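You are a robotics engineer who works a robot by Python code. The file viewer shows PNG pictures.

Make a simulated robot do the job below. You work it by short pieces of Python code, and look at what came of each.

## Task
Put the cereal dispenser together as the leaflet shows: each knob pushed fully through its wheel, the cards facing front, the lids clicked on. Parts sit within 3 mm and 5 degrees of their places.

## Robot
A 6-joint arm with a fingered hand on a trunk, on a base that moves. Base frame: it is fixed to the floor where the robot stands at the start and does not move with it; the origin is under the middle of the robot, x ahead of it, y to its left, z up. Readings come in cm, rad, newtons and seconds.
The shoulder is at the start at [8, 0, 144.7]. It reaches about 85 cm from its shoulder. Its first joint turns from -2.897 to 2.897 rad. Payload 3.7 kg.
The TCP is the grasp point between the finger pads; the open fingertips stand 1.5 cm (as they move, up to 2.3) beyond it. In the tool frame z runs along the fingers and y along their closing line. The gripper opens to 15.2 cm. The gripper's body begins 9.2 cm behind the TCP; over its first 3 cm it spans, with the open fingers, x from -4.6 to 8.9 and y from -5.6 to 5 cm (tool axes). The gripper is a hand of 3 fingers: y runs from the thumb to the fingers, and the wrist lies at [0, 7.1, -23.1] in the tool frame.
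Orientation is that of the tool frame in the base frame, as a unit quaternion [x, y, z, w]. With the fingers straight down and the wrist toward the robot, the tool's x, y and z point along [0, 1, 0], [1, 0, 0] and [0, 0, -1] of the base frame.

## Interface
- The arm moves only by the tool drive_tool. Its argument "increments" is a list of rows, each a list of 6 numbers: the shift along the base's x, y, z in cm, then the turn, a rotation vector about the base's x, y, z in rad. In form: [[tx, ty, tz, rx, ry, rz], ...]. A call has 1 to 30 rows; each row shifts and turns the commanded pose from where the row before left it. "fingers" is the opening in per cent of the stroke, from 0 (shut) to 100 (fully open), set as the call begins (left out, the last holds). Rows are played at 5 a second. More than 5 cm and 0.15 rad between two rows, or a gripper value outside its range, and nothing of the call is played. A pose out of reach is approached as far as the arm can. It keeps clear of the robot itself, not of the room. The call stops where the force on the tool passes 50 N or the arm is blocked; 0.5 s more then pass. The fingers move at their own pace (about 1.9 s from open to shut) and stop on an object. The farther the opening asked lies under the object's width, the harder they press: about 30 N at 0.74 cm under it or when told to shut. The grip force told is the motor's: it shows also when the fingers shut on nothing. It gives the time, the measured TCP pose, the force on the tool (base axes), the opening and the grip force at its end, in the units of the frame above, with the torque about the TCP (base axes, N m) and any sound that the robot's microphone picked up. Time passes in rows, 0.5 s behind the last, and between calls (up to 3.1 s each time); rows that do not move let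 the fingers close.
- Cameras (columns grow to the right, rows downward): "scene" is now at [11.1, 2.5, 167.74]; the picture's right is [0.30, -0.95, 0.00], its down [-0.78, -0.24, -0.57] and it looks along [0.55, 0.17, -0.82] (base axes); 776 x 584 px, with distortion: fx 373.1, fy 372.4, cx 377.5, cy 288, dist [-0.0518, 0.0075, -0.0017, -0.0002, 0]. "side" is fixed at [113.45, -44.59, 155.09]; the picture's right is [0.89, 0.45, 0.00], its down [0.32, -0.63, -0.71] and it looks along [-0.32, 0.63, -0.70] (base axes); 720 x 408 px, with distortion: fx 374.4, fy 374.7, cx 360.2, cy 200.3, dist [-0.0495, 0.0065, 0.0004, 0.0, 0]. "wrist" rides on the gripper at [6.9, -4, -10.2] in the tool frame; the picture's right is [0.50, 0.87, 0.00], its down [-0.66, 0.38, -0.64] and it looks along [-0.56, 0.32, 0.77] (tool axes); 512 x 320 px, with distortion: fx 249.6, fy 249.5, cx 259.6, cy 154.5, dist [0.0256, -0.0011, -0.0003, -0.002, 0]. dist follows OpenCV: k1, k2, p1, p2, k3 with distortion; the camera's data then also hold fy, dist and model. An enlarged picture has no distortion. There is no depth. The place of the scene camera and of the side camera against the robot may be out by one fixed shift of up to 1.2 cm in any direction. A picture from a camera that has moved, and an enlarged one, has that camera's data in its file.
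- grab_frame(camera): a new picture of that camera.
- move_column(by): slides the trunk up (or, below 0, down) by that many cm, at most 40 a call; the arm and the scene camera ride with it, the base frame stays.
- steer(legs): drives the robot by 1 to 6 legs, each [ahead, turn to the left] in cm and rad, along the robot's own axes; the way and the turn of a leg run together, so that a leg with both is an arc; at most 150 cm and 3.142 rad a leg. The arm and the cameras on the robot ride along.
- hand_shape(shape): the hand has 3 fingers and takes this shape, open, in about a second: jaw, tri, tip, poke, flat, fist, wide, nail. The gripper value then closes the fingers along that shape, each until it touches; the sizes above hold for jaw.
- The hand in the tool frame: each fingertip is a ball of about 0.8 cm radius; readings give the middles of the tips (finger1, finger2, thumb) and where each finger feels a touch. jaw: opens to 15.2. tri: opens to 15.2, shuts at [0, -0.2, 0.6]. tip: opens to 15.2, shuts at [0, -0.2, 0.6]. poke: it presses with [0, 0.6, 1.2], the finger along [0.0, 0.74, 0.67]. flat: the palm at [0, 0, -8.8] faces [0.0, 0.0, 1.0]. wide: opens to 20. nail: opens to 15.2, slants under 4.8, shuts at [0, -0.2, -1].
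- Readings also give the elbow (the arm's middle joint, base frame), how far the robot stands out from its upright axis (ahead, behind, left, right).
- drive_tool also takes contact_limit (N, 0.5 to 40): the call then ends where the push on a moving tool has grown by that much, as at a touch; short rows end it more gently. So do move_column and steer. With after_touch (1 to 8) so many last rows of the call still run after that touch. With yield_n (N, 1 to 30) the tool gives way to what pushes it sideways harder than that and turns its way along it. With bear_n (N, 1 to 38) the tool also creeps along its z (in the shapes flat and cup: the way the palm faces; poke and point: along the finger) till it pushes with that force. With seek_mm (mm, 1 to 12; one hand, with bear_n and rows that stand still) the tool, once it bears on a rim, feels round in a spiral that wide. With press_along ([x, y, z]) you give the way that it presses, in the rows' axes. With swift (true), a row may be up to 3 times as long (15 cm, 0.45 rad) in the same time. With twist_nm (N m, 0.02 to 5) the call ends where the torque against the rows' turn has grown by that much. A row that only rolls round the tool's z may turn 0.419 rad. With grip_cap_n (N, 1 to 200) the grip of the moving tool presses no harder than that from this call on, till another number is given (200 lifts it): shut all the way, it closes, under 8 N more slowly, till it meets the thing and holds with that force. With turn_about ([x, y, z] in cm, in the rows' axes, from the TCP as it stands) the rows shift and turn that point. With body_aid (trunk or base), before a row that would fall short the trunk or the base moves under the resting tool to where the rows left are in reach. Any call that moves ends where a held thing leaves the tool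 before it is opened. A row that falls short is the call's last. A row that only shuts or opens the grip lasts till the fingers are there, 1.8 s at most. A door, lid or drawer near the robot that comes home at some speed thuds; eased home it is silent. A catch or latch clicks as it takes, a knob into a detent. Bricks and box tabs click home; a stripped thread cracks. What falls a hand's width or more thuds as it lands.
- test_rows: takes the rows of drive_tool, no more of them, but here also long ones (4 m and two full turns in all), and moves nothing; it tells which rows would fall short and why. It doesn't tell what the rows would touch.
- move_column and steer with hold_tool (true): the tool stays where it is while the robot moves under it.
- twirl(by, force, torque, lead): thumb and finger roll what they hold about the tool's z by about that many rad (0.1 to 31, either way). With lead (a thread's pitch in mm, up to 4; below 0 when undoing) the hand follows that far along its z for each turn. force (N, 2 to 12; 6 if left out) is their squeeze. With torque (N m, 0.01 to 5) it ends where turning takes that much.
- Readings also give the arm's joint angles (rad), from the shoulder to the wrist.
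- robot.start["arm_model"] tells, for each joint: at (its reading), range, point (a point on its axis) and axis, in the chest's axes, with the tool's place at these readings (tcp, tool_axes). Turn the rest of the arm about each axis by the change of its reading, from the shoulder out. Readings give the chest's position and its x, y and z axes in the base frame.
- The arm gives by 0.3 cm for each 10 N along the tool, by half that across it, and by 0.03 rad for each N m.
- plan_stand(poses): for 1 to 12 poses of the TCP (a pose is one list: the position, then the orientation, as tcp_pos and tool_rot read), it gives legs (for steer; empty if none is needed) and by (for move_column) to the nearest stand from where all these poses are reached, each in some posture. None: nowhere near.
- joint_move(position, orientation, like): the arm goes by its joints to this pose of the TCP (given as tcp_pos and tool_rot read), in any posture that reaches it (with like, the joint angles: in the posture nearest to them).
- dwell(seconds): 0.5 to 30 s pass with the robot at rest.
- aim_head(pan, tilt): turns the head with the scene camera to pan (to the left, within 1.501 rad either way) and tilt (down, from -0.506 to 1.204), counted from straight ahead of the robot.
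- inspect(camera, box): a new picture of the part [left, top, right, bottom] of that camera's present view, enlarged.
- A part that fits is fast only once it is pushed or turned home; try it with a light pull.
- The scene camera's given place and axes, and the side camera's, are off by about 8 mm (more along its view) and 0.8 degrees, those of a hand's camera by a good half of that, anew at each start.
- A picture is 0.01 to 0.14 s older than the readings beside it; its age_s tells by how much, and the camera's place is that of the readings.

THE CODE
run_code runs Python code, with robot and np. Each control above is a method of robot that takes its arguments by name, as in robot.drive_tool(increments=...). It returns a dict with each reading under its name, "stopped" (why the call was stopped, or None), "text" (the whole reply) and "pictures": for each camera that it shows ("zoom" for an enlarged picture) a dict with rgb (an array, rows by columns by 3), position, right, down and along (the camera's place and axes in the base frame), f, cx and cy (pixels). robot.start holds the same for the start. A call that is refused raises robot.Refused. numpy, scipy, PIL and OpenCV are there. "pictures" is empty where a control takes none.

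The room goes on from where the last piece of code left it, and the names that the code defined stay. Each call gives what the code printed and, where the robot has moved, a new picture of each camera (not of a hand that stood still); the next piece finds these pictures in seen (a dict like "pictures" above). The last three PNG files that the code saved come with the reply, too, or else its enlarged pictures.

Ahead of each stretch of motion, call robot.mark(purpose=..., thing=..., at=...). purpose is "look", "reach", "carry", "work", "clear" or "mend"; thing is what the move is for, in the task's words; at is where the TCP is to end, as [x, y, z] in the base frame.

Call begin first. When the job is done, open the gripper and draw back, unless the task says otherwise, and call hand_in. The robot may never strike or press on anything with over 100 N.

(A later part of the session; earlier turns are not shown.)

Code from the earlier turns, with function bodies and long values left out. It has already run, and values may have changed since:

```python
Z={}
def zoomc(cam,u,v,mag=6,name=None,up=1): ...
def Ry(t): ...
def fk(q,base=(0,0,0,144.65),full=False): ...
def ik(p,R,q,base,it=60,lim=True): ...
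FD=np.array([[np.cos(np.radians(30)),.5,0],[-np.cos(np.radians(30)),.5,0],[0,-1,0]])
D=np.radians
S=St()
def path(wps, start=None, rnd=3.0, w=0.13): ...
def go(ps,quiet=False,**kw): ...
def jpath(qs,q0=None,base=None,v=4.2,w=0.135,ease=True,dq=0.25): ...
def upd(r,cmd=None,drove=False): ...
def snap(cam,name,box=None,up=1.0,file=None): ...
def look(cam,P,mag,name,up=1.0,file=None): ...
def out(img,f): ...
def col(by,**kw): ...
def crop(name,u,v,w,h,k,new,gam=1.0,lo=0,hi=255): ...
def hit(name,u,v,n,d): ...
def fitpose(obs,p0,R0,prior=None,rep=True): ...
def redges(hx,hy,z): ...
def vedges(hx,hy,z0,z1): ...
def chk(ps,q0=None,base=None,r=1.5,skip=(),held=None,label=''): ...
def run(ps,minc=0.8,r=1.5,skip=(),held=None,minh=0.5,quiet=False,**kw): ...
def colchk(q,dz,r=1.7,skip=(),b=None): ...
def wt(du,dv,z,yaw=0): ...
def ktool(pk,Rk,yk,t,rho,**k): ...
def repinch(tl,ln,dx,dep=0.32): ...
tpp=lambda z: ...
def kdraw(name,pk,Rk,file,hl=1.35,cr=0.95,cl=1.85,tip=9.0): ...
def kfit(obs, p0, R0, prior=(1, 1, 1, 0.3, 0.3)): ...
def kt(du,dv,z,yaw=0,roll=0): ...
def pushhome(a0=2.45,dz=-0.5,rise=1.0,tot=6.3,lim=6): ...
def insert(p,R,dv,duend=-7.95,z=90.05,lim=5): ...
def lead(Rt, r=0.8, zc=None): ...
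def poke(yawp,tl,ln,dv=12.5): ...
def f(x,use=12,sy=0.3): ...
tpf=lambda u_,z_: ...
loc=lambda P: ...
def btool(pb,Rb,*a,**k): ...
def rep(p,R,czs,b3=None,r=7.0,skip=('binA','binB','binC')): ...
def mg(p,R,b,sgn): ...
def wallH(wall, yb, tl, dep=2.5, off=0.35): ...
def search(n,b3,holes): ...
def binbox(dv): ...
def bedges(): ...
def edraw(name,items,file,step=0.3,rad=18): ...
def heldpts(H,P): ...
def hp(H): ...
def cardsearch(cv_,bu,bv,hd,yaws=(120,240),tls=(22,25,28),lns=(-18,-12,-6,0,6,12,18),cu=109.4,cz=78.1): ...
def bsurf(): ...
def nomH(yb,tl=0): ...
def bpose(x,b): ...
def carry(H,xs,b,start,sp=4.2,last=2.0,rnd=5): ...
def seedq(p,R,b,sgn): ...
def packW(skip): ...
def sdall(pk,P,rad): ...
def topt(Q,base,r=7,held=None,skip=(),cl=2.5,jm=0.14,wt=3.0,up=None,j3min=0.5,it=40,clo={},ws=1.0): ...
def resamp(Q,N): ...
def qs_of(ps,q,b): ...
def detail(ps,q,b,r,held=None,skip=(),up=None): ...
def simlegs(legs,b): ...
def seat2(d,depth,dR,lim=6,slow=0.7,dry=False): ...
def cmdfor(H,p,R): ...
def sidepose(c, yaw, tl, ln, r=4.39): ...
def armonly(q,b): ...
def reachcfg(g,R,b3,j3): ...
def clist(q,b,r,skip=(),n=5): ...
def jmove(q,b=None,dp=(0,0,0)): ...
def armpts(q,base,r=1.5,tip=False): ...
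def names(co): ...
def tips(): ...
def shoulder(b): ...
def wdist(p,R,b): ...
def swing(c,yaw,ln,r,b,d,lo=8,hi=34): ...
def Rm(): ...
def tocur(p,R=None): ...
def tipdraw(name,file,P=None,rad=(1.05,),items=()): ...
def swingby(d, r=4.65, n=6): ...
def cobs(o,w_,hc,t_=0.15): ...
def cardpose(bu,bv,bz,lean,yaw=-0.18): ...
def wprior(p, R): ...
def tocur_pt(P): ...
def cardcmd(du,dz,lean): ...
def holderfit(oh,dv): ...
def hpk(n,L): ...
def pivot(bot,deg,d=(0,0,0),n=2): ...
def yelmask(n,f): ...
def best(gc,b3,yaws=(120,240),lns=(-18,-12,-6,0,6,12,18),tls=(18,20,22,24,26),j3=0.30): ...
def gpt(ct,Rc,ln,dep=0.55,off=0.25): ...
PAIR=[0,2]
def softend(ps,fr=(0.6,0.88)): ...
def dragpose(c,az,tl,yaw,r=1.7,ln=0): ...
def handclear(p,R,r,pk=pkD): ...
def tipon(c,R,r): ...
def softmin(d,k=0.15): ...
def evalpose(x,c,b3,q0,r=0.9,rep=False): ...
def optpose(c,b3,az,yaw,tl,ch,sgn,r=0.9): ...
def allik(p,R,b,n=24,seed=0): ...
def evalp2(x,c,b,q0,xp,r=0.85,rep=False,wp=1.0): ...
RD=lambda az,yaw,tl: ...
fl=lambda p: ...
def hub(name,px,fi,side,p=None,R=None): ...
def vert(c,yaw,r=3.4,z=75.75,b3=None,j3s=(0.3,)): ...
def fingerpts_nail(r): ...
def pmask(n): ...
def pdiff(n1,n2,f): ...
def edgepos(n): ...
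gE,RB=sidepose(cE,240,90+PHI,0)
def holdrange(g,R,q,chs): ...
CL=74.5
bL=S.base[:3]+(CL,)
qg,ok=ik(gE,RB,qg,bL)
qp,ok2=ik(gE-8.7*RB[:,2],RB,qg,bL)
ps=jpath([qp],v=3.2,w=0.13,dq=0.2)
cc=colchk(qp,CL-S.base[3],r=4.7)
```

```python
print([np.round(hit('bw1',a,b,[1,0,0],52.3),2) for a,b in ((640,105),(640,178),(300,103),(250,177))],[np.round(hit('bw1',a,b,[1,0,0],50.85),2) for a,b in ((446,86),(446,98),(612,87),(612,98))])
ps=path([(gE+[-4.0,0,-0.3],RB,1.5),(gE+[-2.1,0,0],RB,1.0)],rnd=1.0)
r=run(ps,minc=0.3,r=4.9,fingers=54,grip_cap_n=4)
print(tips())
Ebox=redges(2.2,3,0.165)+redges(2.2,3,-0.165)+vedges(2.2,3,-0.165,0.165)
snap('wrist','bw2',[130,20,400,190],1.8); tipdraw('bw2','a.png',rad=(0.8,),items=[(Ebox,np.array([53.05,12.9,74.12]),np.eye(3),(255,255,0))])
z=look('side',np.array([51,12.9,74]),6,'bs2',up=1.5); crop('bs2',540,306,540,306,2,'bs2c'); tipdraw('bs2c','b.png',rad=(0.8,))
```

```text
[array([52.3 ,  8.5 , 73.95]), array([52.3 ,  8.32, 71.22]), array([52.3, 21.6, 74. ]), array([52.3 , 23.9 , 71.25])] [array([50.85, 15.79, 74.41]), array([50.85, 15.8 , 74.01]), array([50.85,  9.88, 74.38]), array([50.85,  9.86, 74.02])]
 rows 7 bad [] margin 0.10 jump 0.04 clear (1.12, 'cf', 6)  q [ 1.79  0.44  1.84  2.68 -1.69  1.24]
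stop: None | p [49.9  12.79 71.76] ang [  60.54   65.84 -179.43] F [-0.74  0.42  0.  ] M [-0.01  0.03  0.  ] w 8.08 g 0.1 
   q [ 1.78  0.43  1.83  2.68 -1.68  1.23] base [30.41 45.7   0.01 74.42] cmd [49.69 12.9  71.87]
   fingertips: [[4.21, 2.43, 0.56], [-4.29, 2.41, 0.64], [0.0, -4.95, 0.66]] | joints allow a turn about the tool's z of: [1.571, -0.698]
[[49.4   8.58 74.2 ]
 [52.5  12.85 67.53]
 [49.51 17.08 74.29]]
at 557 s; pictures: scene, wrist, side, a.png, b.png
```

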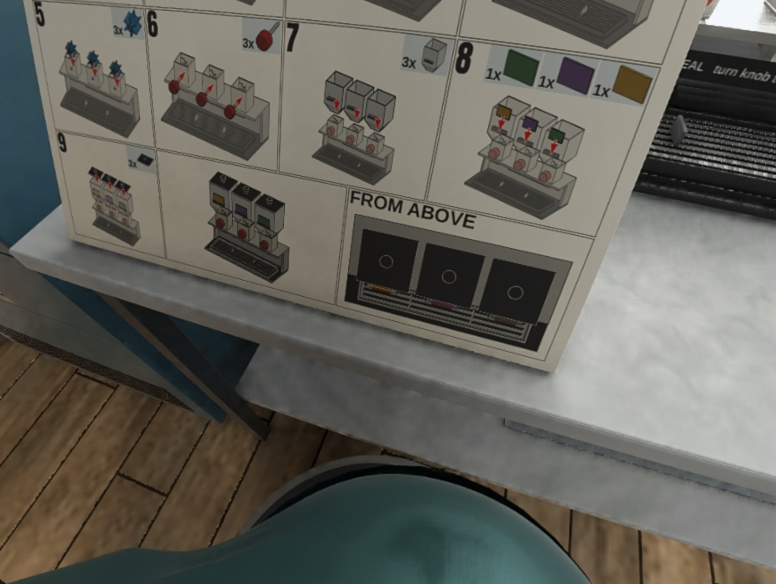

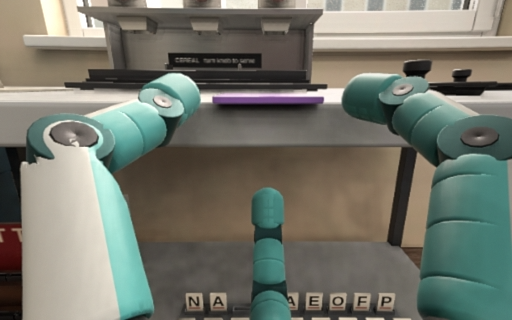

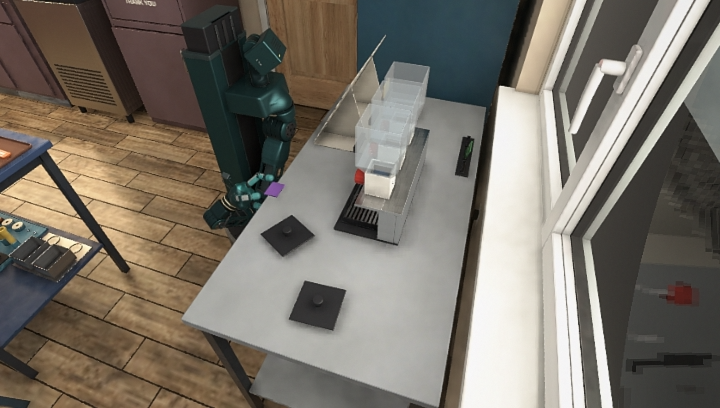

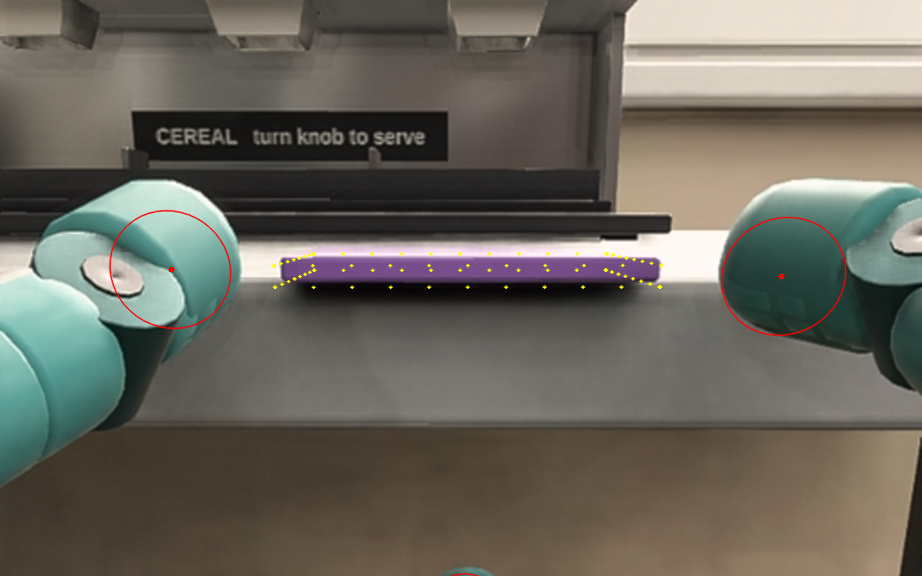

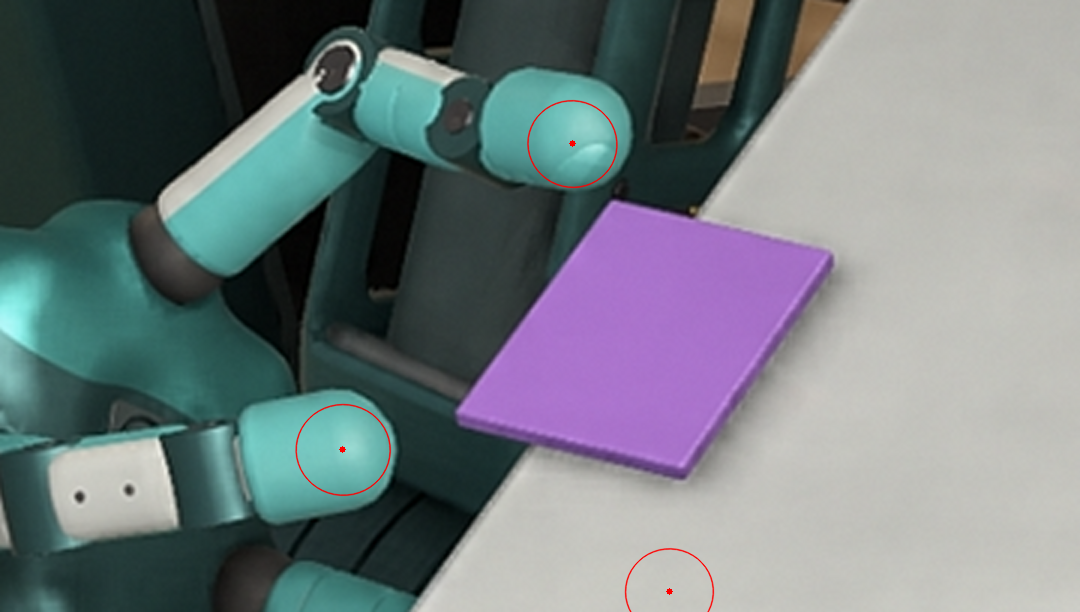

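```python
def edgefit(n,px,p0,R0):
    # near edge face of the card: left-upper, left-lower, right-upper, right-lower
    o=[(n,)+tuple(p)+(m,) for p,m in zip(px,((0,2.98,.165),(0,2.98,-.165),(0,-2.98,.165),(0,-2.98,-.165)))]
    return fitpose(o,p0,R0,prior=[.3,.3,.3,.02,.001,.01])
pe_,Re_=edgefit('bw2',((280,259),(280,281),(660,259),(660,281)),np.array([50.85,12.9,74.15]),np.eye(3))
def pinchmid(r): return S.p+S.R@((FD[0]+FD[2])/2*r+[0,0,0.6])
m_=pinchmid(4.39); print(m_,tips()[PAIR].mean(0))
d=np.array([pe_[0]+0.55-m_[0],pe_[1]-m_[1],pe_[2]-m_[2]]); print(d)
r=go([(S.cp+d*np.array([f,min(1,2*f),min(1,2*f)]),S.cR) for f in (0.2,0.45,0.7,0.88,1.0)],contact_limit=2.5)
print(tips(),pinchmid(4.39))
snap('wrist','bw3',[130,20,400,190],1.8); tipdraw('bw3','a.png',rad=(0.8,),items=[(Ebox,pe_+[2.2,0,0],np.eye(3),(255,255,0))])
z=look('side',np.array([51,12.9,74]),6,'bs3',up=1.5); crop('bs3',540,306,540,306,2,'bs3c'); tipdraw('bs3c','b.png',rad=(0.8,))
```

```text
fit [50.99 12.85 74.2 ] rpy [0.04 0.   0.  ] res [0.7 0.5 0.9 0.7]
[49.55 12.79 74.01] [49.46 12.83 74.25]
[1.99 0.06 0.19]
stop: None | p [51.84 12.87 71.99] ang [  60.57   65.91 -179.42] F [ 0.1  -0.02 -0.1 ] M [-0.01 -0.02  0.02] w 8.08 g 0.1 
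   q [ 1.74  0.43  1.86  2.64 -1.66  1.21] base [30.41 45.7   0.01 74.42] cmd [51.69 12.96 72.06]
   fingertips: [[4.21, 2.43, 0.56], [-4.29, 2.41, 0.64], [0.0, -4.95, 0.66]] | joints allow a turn about the tool's z of: [1.571, -0.873]
[[51.34  8.66 74.43]
 [54.43 12.92 67.76]
 [51.45 17.15 74.52]] [51.49 12.87 74.23]
at 558 s; pictures: scene, wrist, side, a.png, b.png
```

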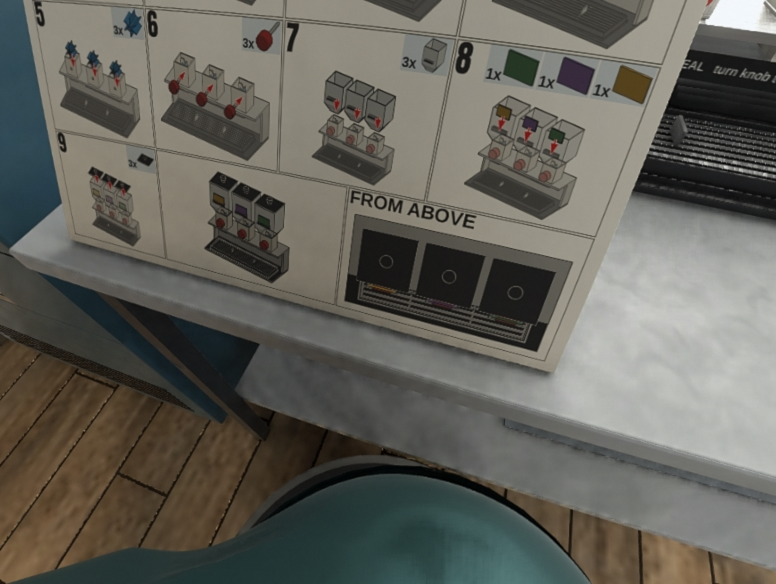

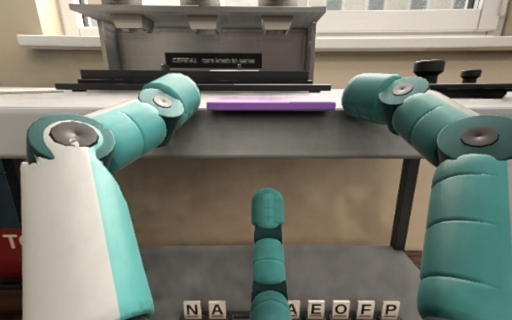

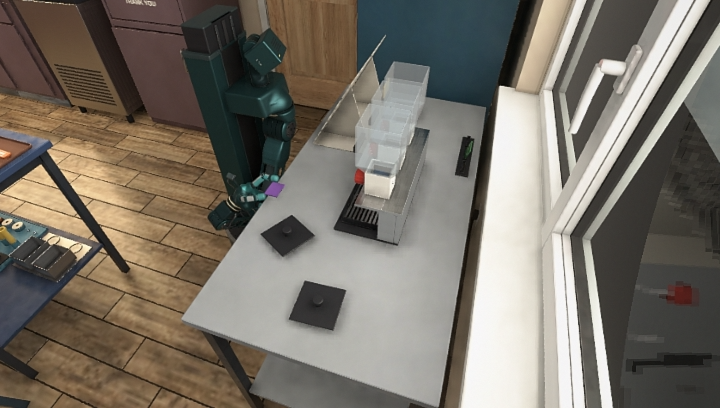

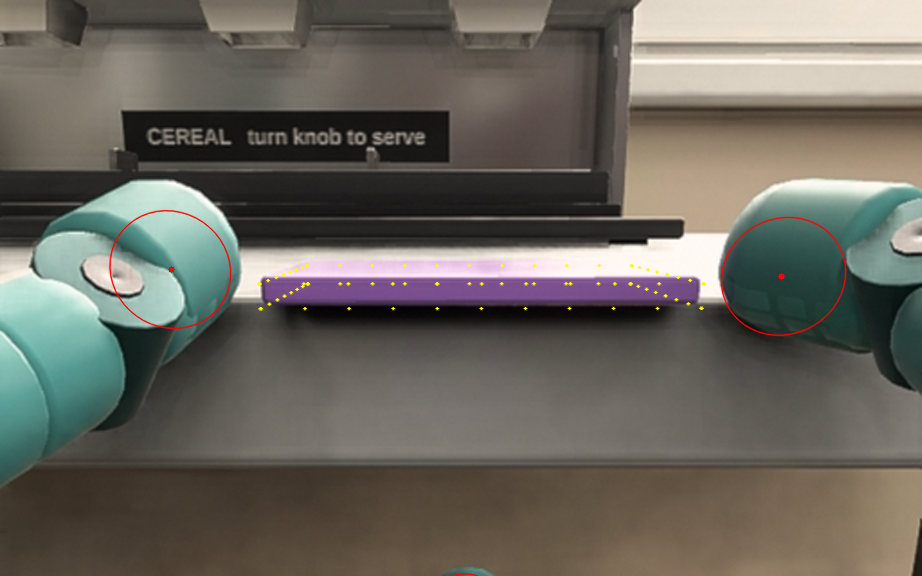

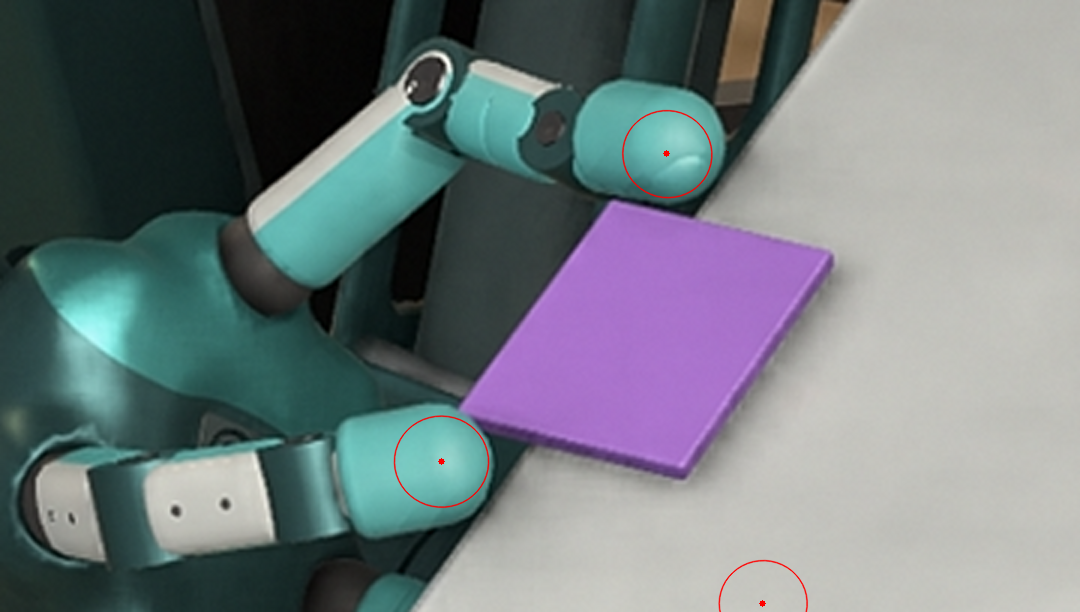

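```python
pe_,Re_=edgefit('bw3',((262,278),(262,303),(700,278),(700,303)),pe_,np.eye(3)); m_=pinchmid(4.39); print(m_-pe_)
tgt=S.cp+[0.08,0,pe_[2]-m_[2]]
r=go([(tgt,S.cR)]*9,fingers=41,grip_cap_n=1.2)
def pinchinfo():
    T_=np.array(S.r['fingertips'],float); n=(FD[0]+FD[2])/np.linalg.norm(FD[0]+FD[2]) if PAIR==[0,2] else (FD[1]+FD[2])/np.linalg.norm(FD[1]+FD[2])
    for k in PAIR:
        t=S.r.get('touch',[None]*3)[k]
        print(k,'r %.2f'%np.hypot(*T_[k,:2]),'touch-tip (world)',None if t is None or isinstance(t,str) else np.round(S.R@(np.array(t,float)-T_[k]),2))
pinchinfo(); print(tips())
snap('wrist','bw4',[130,20,400,190],1.8); tipdraw('bw4','a.png',rad=(0.8,),items=[(Ebox,pe_+[2.2,0,0],np.eye(3),(255,255,0))])
z=look('side',np.array([51,12.9,74]),6,'bs4',up=1.5); crop('bs4',540,306,540,306,2,'bs4c'); tipdraw('bs4c','b.png',rad=(0.8,))
```

```text
fit [51.05 12.84 74.27] rpy [0.03 0.   0.  ] res [0.7 0.7 1.1 1. ]
[ 0.44  0.02 -0.03]
stop: None | p [51.82 12.99 71.99] ang [  60.15   65.6  -179.91] F [-3.5   0.26  2.4 ] M [ 0.03 -0.08  0.04] w 6.71 g 1.3 
   q [ 1.73  0.43  1.86  2.65 -1.66  1.21] base [30.41 45.7   0.01 74.41] cmd [51.77 12.96 72.1 ]
   mean force: [-2.61, 0.0, 2.37] | fingertips: [[3.8, 2.19, 0.67], [-3.49, 1.92, 0.56], [-0.01, -4.24, 0.78]] | touch: [[3.41, 2.05, 0.84], -, [-0.27, -3.91, 0.97]] | joints allow a turn about the tool's z of: [1.571, -0.873]
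0 r 4.39 touch-tip (world) [ 0.27  0.32 -0.17]
2 r 4.24 touch-tip (world) [ 0.33 -0.16 -0.28]
[[51.52  9.19 74.27]
 [53.97 13.06 68.6 ]
 [51.66 16.67 74.23]]
at 560 s; pictures: scene, wrist, side, a.png, b.png
```

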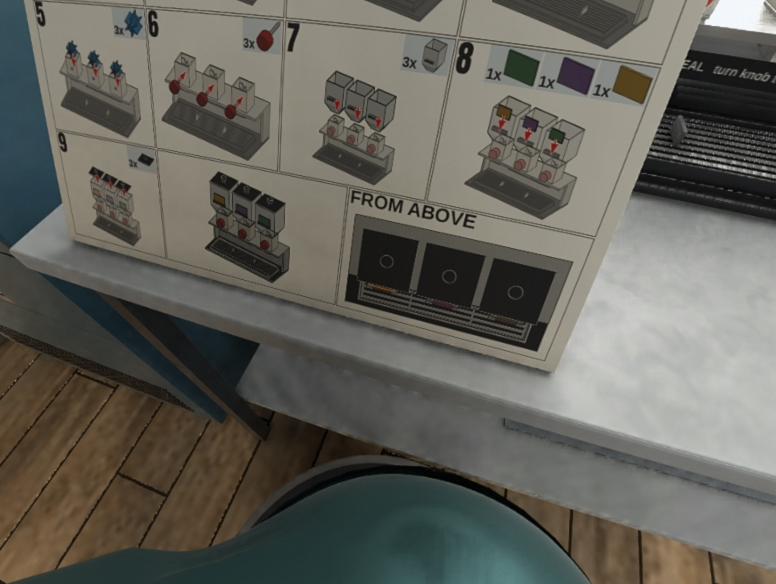

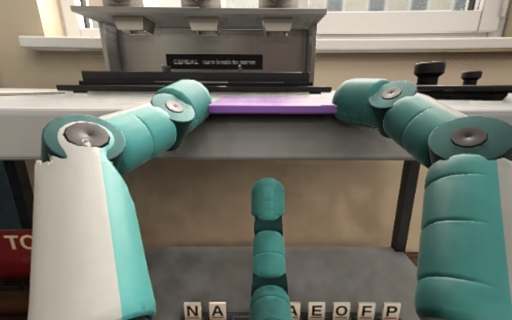

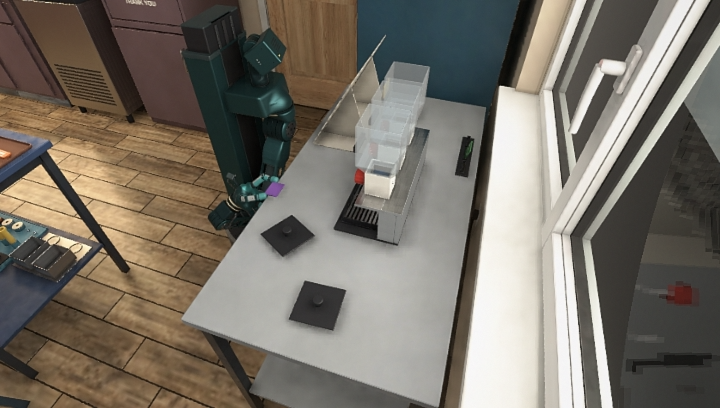

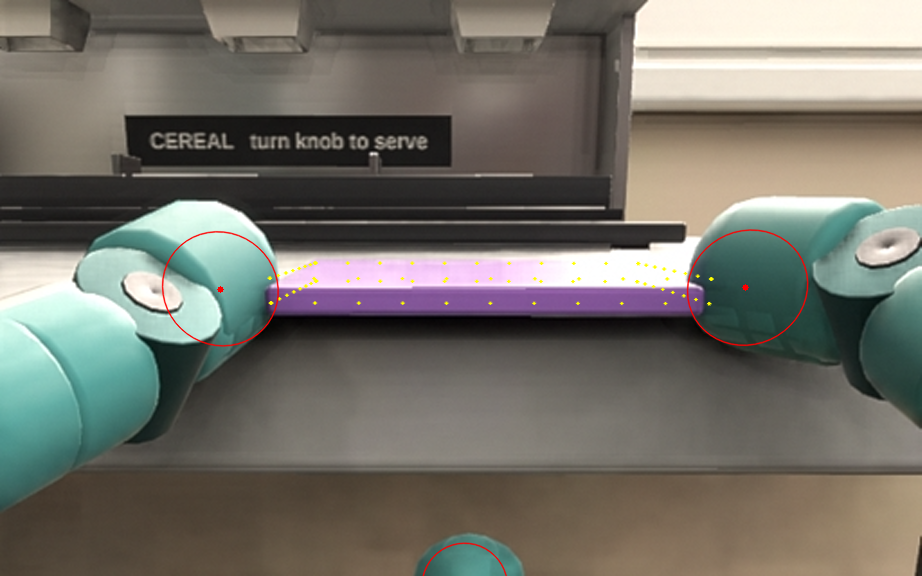

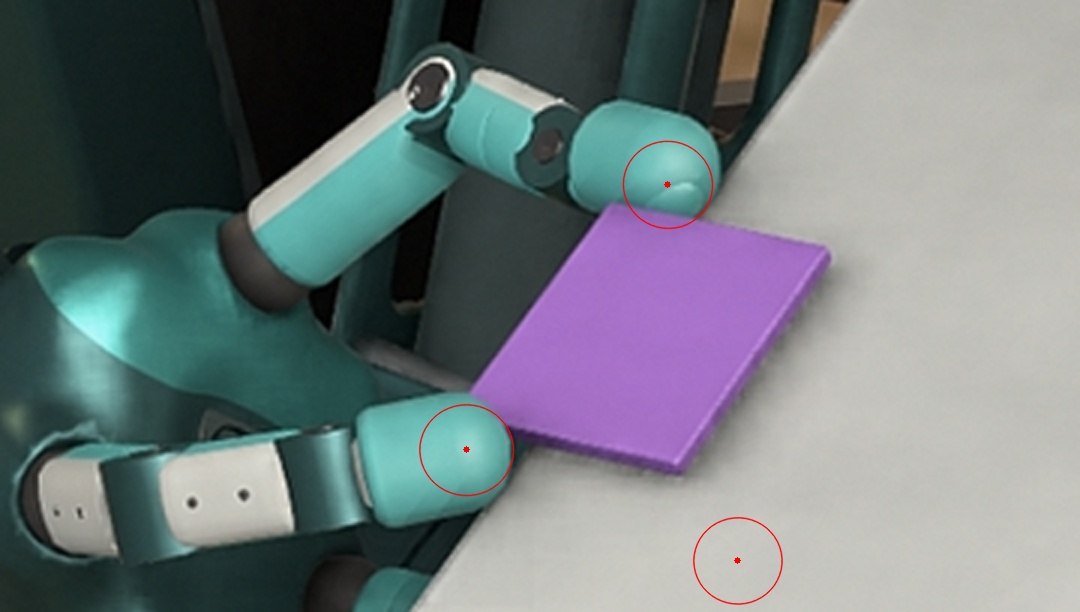

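```python
r=go([(S.cp+[-0.2,0,0.02],S.cR)]*4,grip_cap_n=3)
def touchavg(n=4):
    L=[]
    for k in range(n):
        r=robot.dwell(seconds=0.5); upd(r,(S.cp,S.cR)); L.append([r['touch'][i] for i in PAIR])
    return np.array(L,float)
TA=touchavg(3); print(np.round(TA,2)); pinchinfo()
snap('wrist','bw5',[130,20,400,190],1.8); tipdraw('bw5','a.png',rad=(0.8,))
snap('wrist','bw5L',[170,75,255,128],2.0,'b.png'); snap('wrist','bw5R',[295,75,380,128],2.0,'c.png')
z=look('side',np.array([51,12.9,74]),6,'bs5',up=1.5); crop('bs5',540,306,540,306,2,'bs5c');
```

```text
stop: None | p [51.7  12.92 72.1 ] ang [  60.25   65.75 -179.74] F [-1.32  0.62  1.5 ] M [ 0.07 -0.04  0.02] w 6.47 g 3.0 
   q [ 1.74  0.43  1.86  2.65 -1.65  1.21] base [30.41 45.7   0.01 74.41] cmd [51.57 12.96 72.12]
   mean force: [-1.3, -0.03, 1.13] | fingertips: [[3.7, 2.13, 0.58], [-3.1, 1.81, 0.67], [0.04, -4.24, 0.61]] | touch: [[3.25, 1.74, 0.69], -, [0.04, -3.67, 0.85]] | joints allow a turn about the tool's z of: [1.571, -0.873]
[[[ 3.32  1.71  0.73]
  [ 0.12 -3.77  0.74]]

 [[ 3.32  1.75  0.73]
  [ 0.06 -3.71  0.69]]

 [[ 3.33  1.69  0.68]
  [ 0.06 -3.64  0.75]]]
0 r 4.27 touch-tip (world) [ 0.13  0.57 -0.05]
2 r 4.24 touch-tip (world) [ 0.24 -0.53 -0.2 ]
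at 563 s; pictures: scene, wrist, side, a.png, b.png, c.png
```

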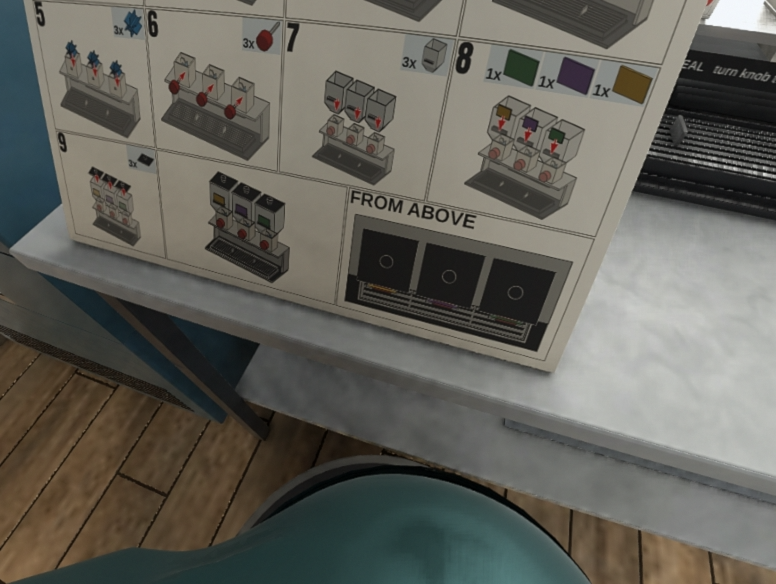

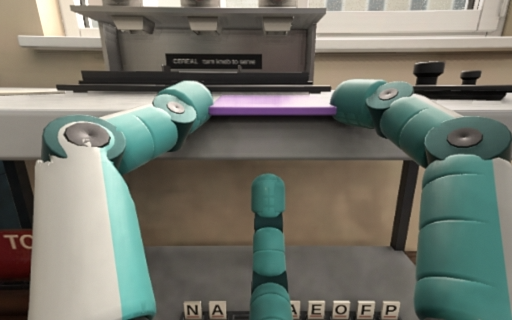

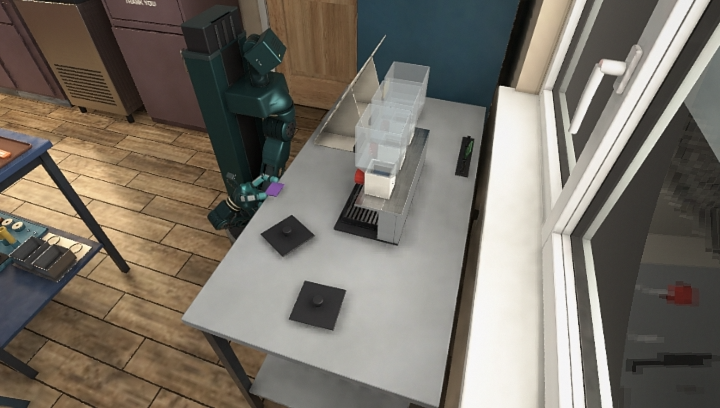

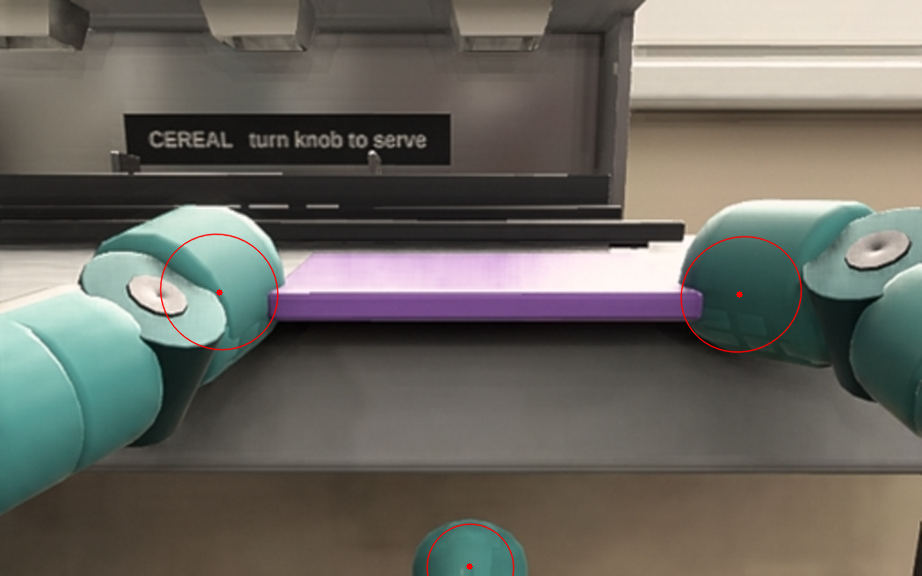

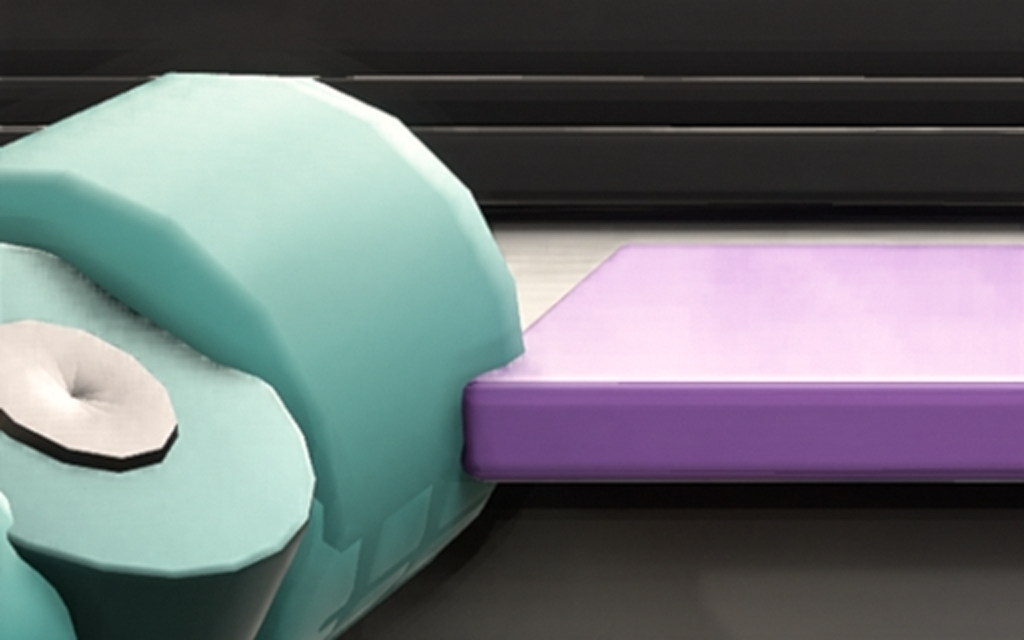

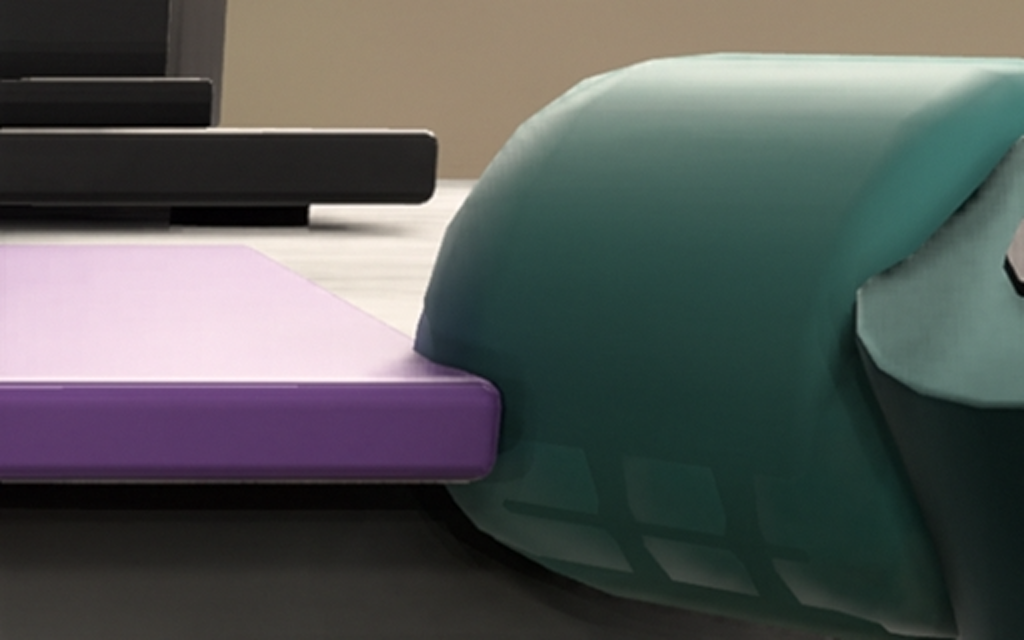

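```python
out(Z['bs5c']['rgb'],'a.png')
o=[('bw5',269,293,(0,2.98,.165)),('bw5',269,320,(0,2.98,-.165)),('bw5',703,292,(0,-2.98,.165)),('bw5',703,320,(0,-2.98,-.165)),('bw5',311,252,(4.4,2.98,.165)),('bw5',634,252,(4.4,-2.98,.165))]
p5,R5=fitpose(o,pe_,np.eye(3),prior=[.3,.3,.3,.02,.2,.01]); print('tips in card frame',np.round((tips()[PAIR]-p5)@R5,2),'touch',np.round((S.p+TA.mean(0)@S.R.T-p5)@R5,2))
print('table edge',[np.round(hit('bw5',a,b,[1,0,0],52.45),2) for a,b in ((480,470),)])
for phi in (32,36,40):
    g_,R_=sidepose([51.4,12.9,74.25],240,90+phi,0); q,ok=ik(g_,R_,S.q,S.base); print(phi,np.round(q,2),ok,[np.round(g_+R_@(FD[1]*r_+[0,0,.6]),2) for r_ in (4.9,3.5)],np.round(fk(q,S.base,True)[2][[2,4]]))
```

```text
fit [50.94 12.82 74.16] rpy [-0.03 -5.17  0.23] res [1.8 1.7 2.4 2.4 0.6 0.2]
tips in card frame [[ 0.39 -3.6   0.09]
 [ 0.46  3.75  0.12]] touch [[ 0.56 -3.05  0.02]
 [ 0.64  3.26 -0.07]]
table edge [array([52.45, 12.8 , 71.37])]
32 [ 1.68  0.39  1.82  2.71 -1.65  1.07] True [array([55.16, 12.9 , 68.23]), array([54.42, 12.9 , 69.42])] [[37. 30. 44.]
 [34.  7. 57.]]
36 [ 1.65  0.37  1.8   2.74 -1.65  1.  ] True [array([55.57, 12.9 , 68.51]), array([54.75, 12.9 , 69.64])] [[37. 30. 44.]
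 [36.  7. 56.]]
40 [ 1.61  0.35  1.79  2.77 -1.66  0.92] True [array([55.96, 12.9 , 68.81]), array([55.06, 12.9 , 69.89])] [[38. 31. 44.]
 [37.  7. 55.]]
at 563 s; pictures: a.png
```

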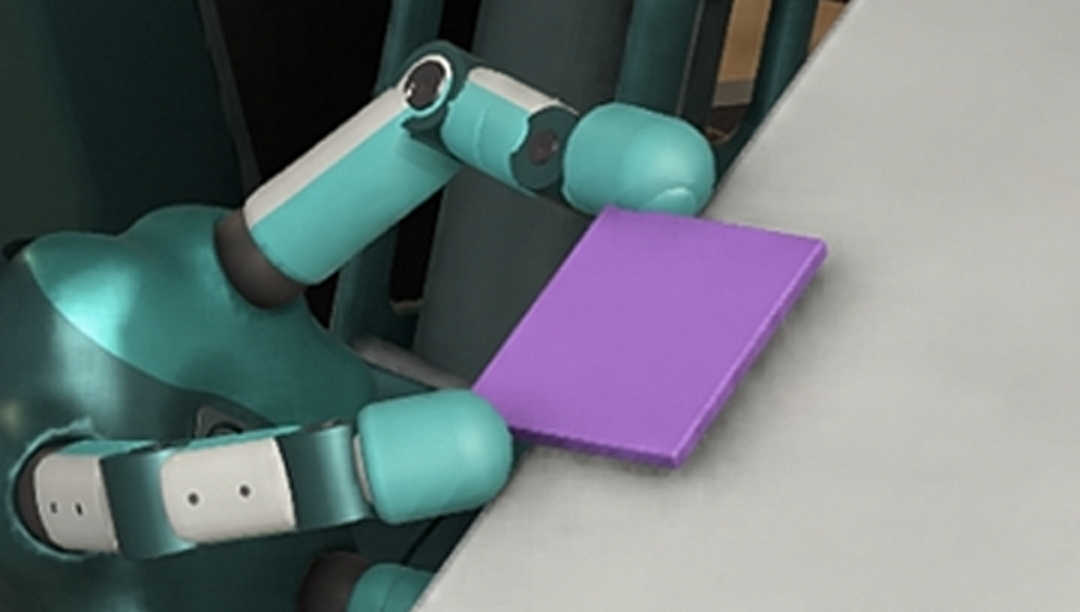

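```python
r=go([(S.cp+[-0.13,0,0.03],S.cR),(S.cp+[-0.27,0,0.06],S.cR),(S.cp+[-0.27,0,0.06],S.cR),(S.cp+[-0.27,0,0.06],S.cR)],grip_cap_n=1.2)
mt=(FD[0]+FD[2])/2*4.39+[0,0,0.6]; c_=S.cp+S.cR@mt; R0_=S.cR.copy(); ps=[(S.cp.copy(),R0_)]*2
for f in (0.2,0.45,0.7,0.9,1.0):
    R_=Ry(-D(12)*f)@R0_; ps.append((c_+[0.1*f,0,-0.05*f]-R_@mt,R_))
r=go(ps,fingers=52)
print(tips(),pinchmid(4.39))
snap('wrist','bw6',[130,20,400,190],1.8); tipdraw('bw6','a.png',rad=(0.8,))
z=look('side',np.array([51,12.9,74]),6,'bs6',up=1.5); crop('bs6',540,306,540,306,2,'bs6c'); tipdraw('bs6c','b.png',rad=(0.8,))
```

```text
stop: None | p [51.48 12.94 72.06] ang [  60.52   65.88 -179.56] F [-0.97  0.26 -0.4 ] M [0.   0.01 0.  ] w 6.47 g 1.3 
   q [ 1.74  0.43  1.86  2.65 -1.66  1.22] base [30.41 45.7   0.01 74.41] cmd [51.3  12.96 72.18]
   mean force: [0.02, 0.13, 0.13] | fingertips: [[3.65, 2.14, 0.59], [-3.3, 1.94, 0.59], [-0.02, -4.21, 0.72]] | touch: [[3.39, 1.59, 0.66], -, [0.27, -3.62, 0.67]] | joints allow a turn about the tool's z of: [1.571, -0.873]
stop: None | p [51.95 12.89 72.22] ang [  60.34   54.2  -179.76] F [0.23 0.77 0.5 ] M [ 0.01 -0.04 -0.01] w 7.84 g 0.0 
   q [ 1.66  0.37  1.81  2.74 -1.65  1.  ] base [30.41 45.7   0.01 74.42] cmd [51.86 12.96 72.25]
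   fingertips: [[4.16, 2.36, 0.69], [-4.13, 2.43, 0.6], [0.05, -4.82, 0.76]] | joints allow a turn about the tool's z of: [1.92, -4.189]
[[51.08  8.78 74.6 ]
 [55.24 12.84 68.69]
 [51.15 17.05 74.66]] [51.16 12.9  74.36]
at 566 s; pictures: scene, wrist, side, a.png, b.png
```

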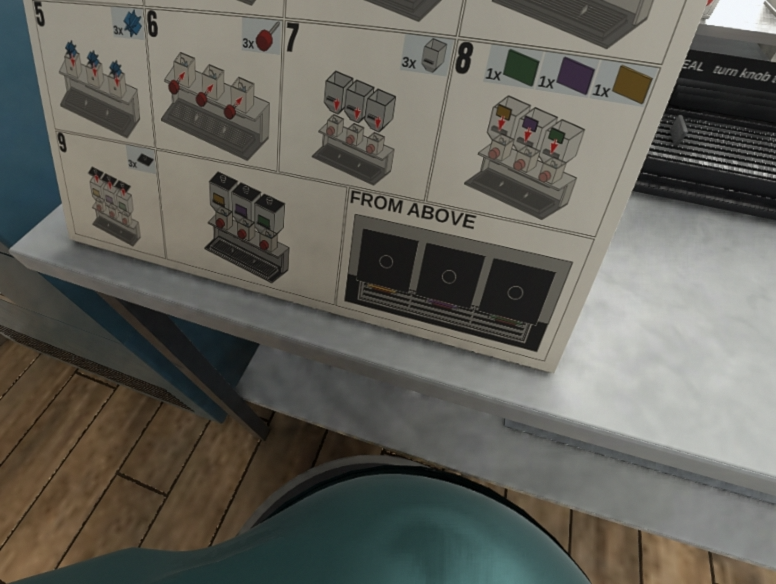

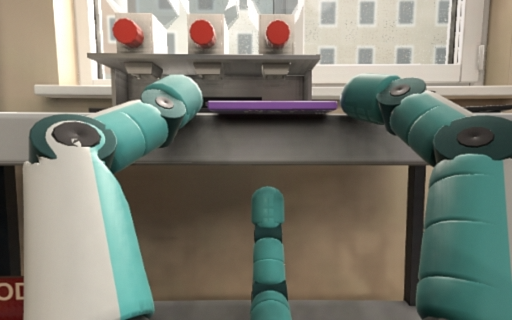

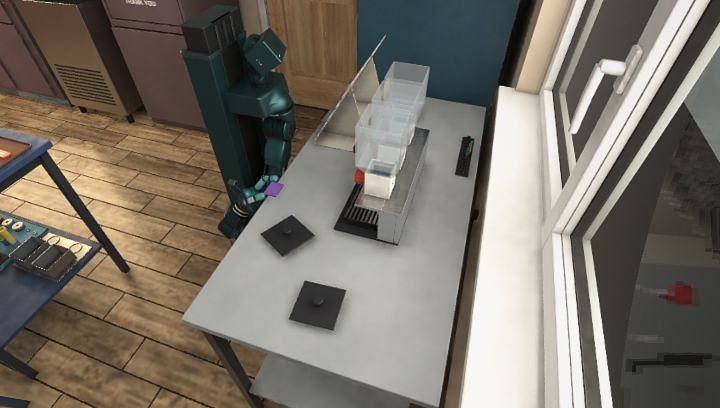

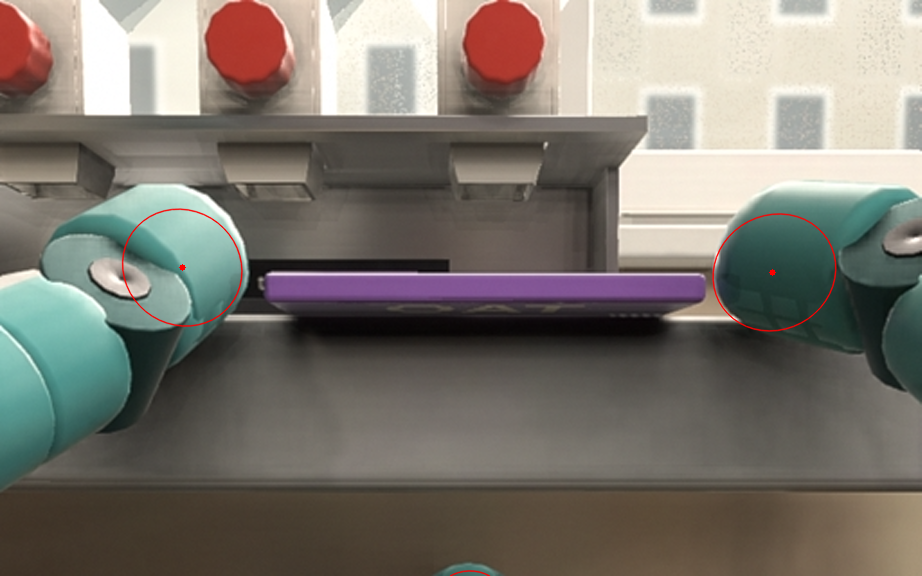

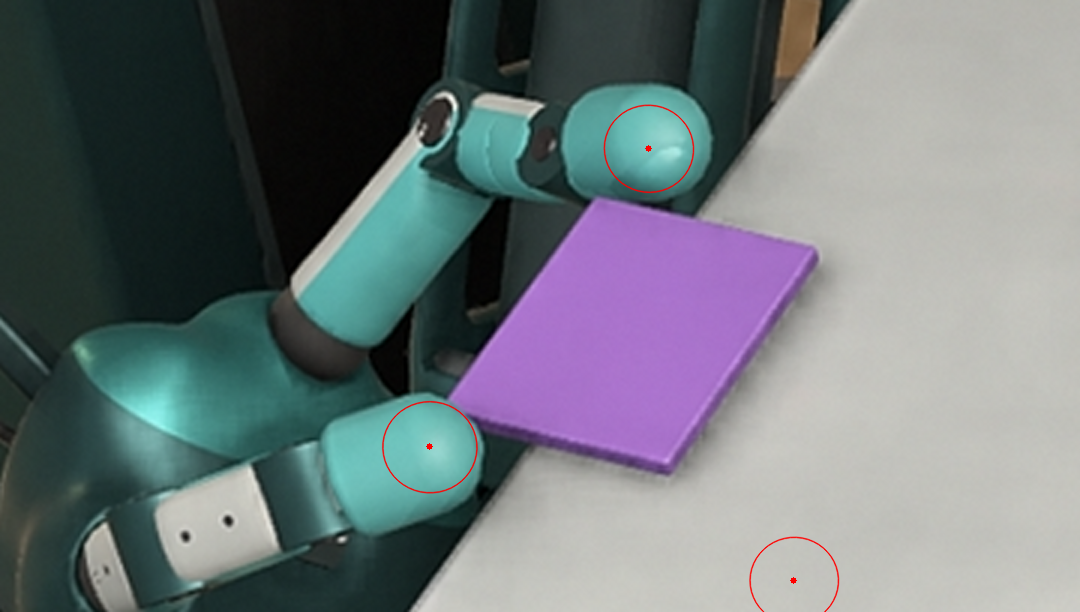

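```python
pe_,Re_=edgefit('bw6',((265,274),(265,301),(706,275),(706,302)),np.array([50.7,12.85,74.22]),np.eye(3)); m_=pinchmid(4.39); print(m_-pe_)
d=np.array([pe_[0]+0.62-m_[0],pe_[1]-m_[1],pe_[2]-0.02-m_[2]]); print(d)
r=go([(S.cp+d*f,S.cR) for f in (0.6,1.0)],contact_limit=2.5)
snap('wrist','bw7',[130,20,400,190],1.8); tipdraw('bw7','a.png',rad=(0.8,)); print(pinchmid(4.39))
```

```text
fit [50.64 12.82 74.32] rpy [ 0.02 -0.    0.01] res [1.2 1.1 1.2 1.2]
[0.51 0.08 0.03]
[ 0.11 -0.08 -0.05]
stop: None | p [52.1  12.82 72.17] ang [  60.38   54.09 -179.71] F [0.64 0.81 0.2 ] M [-0.01  0.   -0.04] w 7.84 g 0.0 
   q [ 1.65  0.37  1.81  2.74 -1.65  1.  ] base [30.41 45.7   0.01 74.42] cmd [51.96 12.88 72.19]
   fingertips: [[4.16, 2.36, 0.69], [-4.13, 2.43, 0.6], [0.05, -4.82, 0.76]] | joints allow a turn about the tool's z of: [1.92, -4.189]
[51.3  12.83 74.3 ]
at 567 s; pictures: scene, wrist, side, a.png
```

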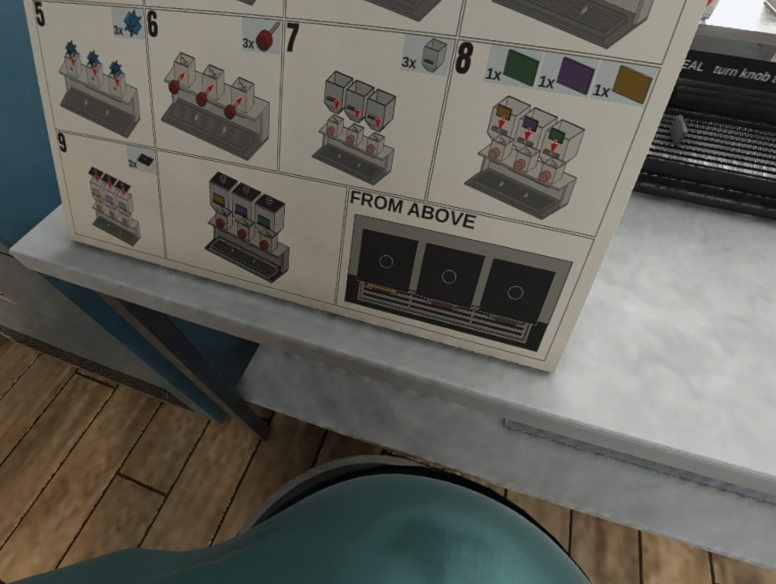

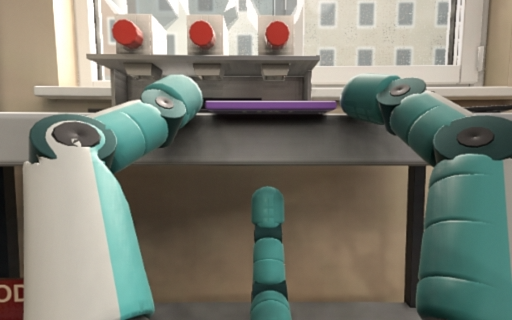

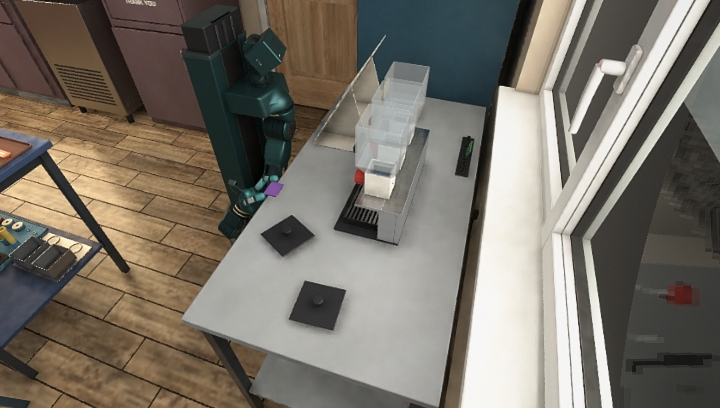

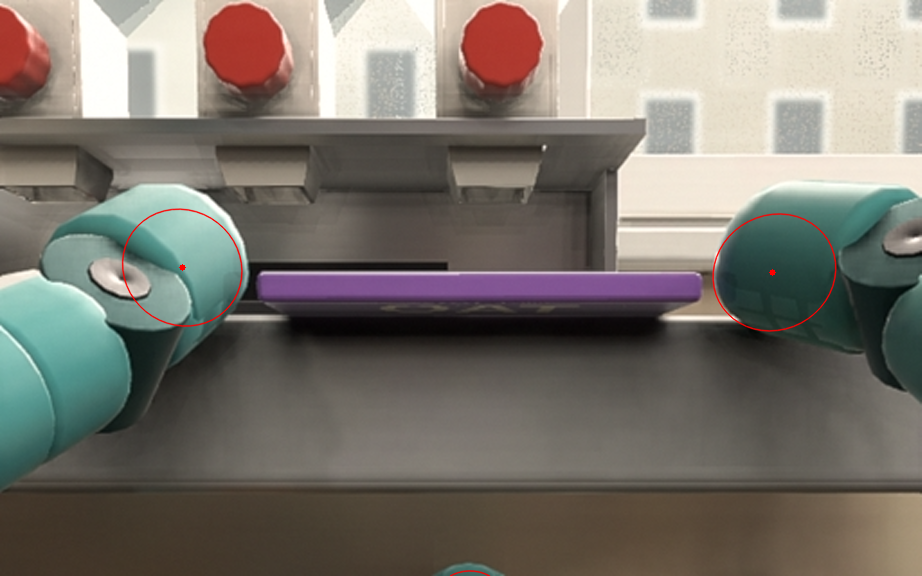

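```python
pe_,Re_=edgefit('bw7',((257,273),(257,301),(701,273),(701,301)),pe_,np.eye(3)); m_=pinchmid(4.39); print(m_-pe_)
dz=pe_[2]-0.03-m_[2]; dz=dz if abs(dz)>0.03 else 0
r=go([(S.cp+[0,0,dz],S.cR)]*8,fingers=41,grip_cap_n=1.2); pinchinfo()
if 'touch' in r:
    r=go([(S.cp+[0,0,z_],S.cR) for z_ in (0.06,0.14,0.22,0.3,0.3,0.3)],grip_cap_n=4); pinchinfo()
snap('wrist','bw8',[130,20,400,190],1.8); tipdraw('bw8','a.png',rad=(0.8,))
z=look('side',np.array([51,12.9,74]),6,'bs8',up=1.5); crop('bs8',540,306,540,306,2,'bs8c'); tipdraw('bs8c','b.png',rad=(0.8,))
```

```text
fit [50.71 12.84 74.26] rpy [-0.09 -0.    0.01] res [1.5 1.6 1.6 1.6]
[ 0.59 -0.01  0.03]
stop: None | p [52.07 12.84 72.04] ang [  60.39   54.08 -179.74] F [-0.43  0.47  0.1 ] M [-0.01  0.01  0.  ] w 6.94 g 1.6 
   q [ 1.65  0.37  1.8   2.74 -1.66  1.  ] base [30.41 45.7   0.01 74.42] cmd [51.96 12.88 72.13]
   mean force: [-0.14, -0.22, 0.52] | fingertips: [[3.75, 2.13, 0.59], [-3.61, 2.04, 0.56], [0.03, -4.31, 0.61]] | touch: [[3.31, 1.8, 0.69], -, [0.34, -3.75, 0.61]] | joints allow a turn about the tool's z of: [1.92, -4.189]
0 r 4.31 touch-tip (world) [ 0.21  0.5  -0.12]
2 r 4.31 touch-tip (world) [ 0.   -0.64 -0.01]
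stop: None | p [52.03 12.82 72.33] ang [  60.36   54.1  -179.77] F [ 0.1  -0.02  0.4 ] M [-0.01  0.    0.01] w 6.43 g 3.9 
   q [ 1.65  0.37  1.81  2.74 -1.65  1.  ] base [30.41 45.7   0.01 74.43] cmd [51.96 12.88 72.43]
   mean force: [0.02, 0.28, -0.37] | fingertips: [[3.59, 2.11, 0.63], [-3.1, 1.75, 0.51], [0.02, -4.16, 0.62]] | touch: [[3.34, 1.63, 0.61], -, [0.29, -3.55, 0.56]] | joints allow a turn about the tool's z of: [1.92, -4.189]
0 r 4.16 touch-tip (world) [-0.03  0.54  0.01]
2 r 4.16 touch-tip (world) [-0.01 -0.66 -0.09]
at 570 s; pictures: scene, wrist, side, a.png, b.png
```

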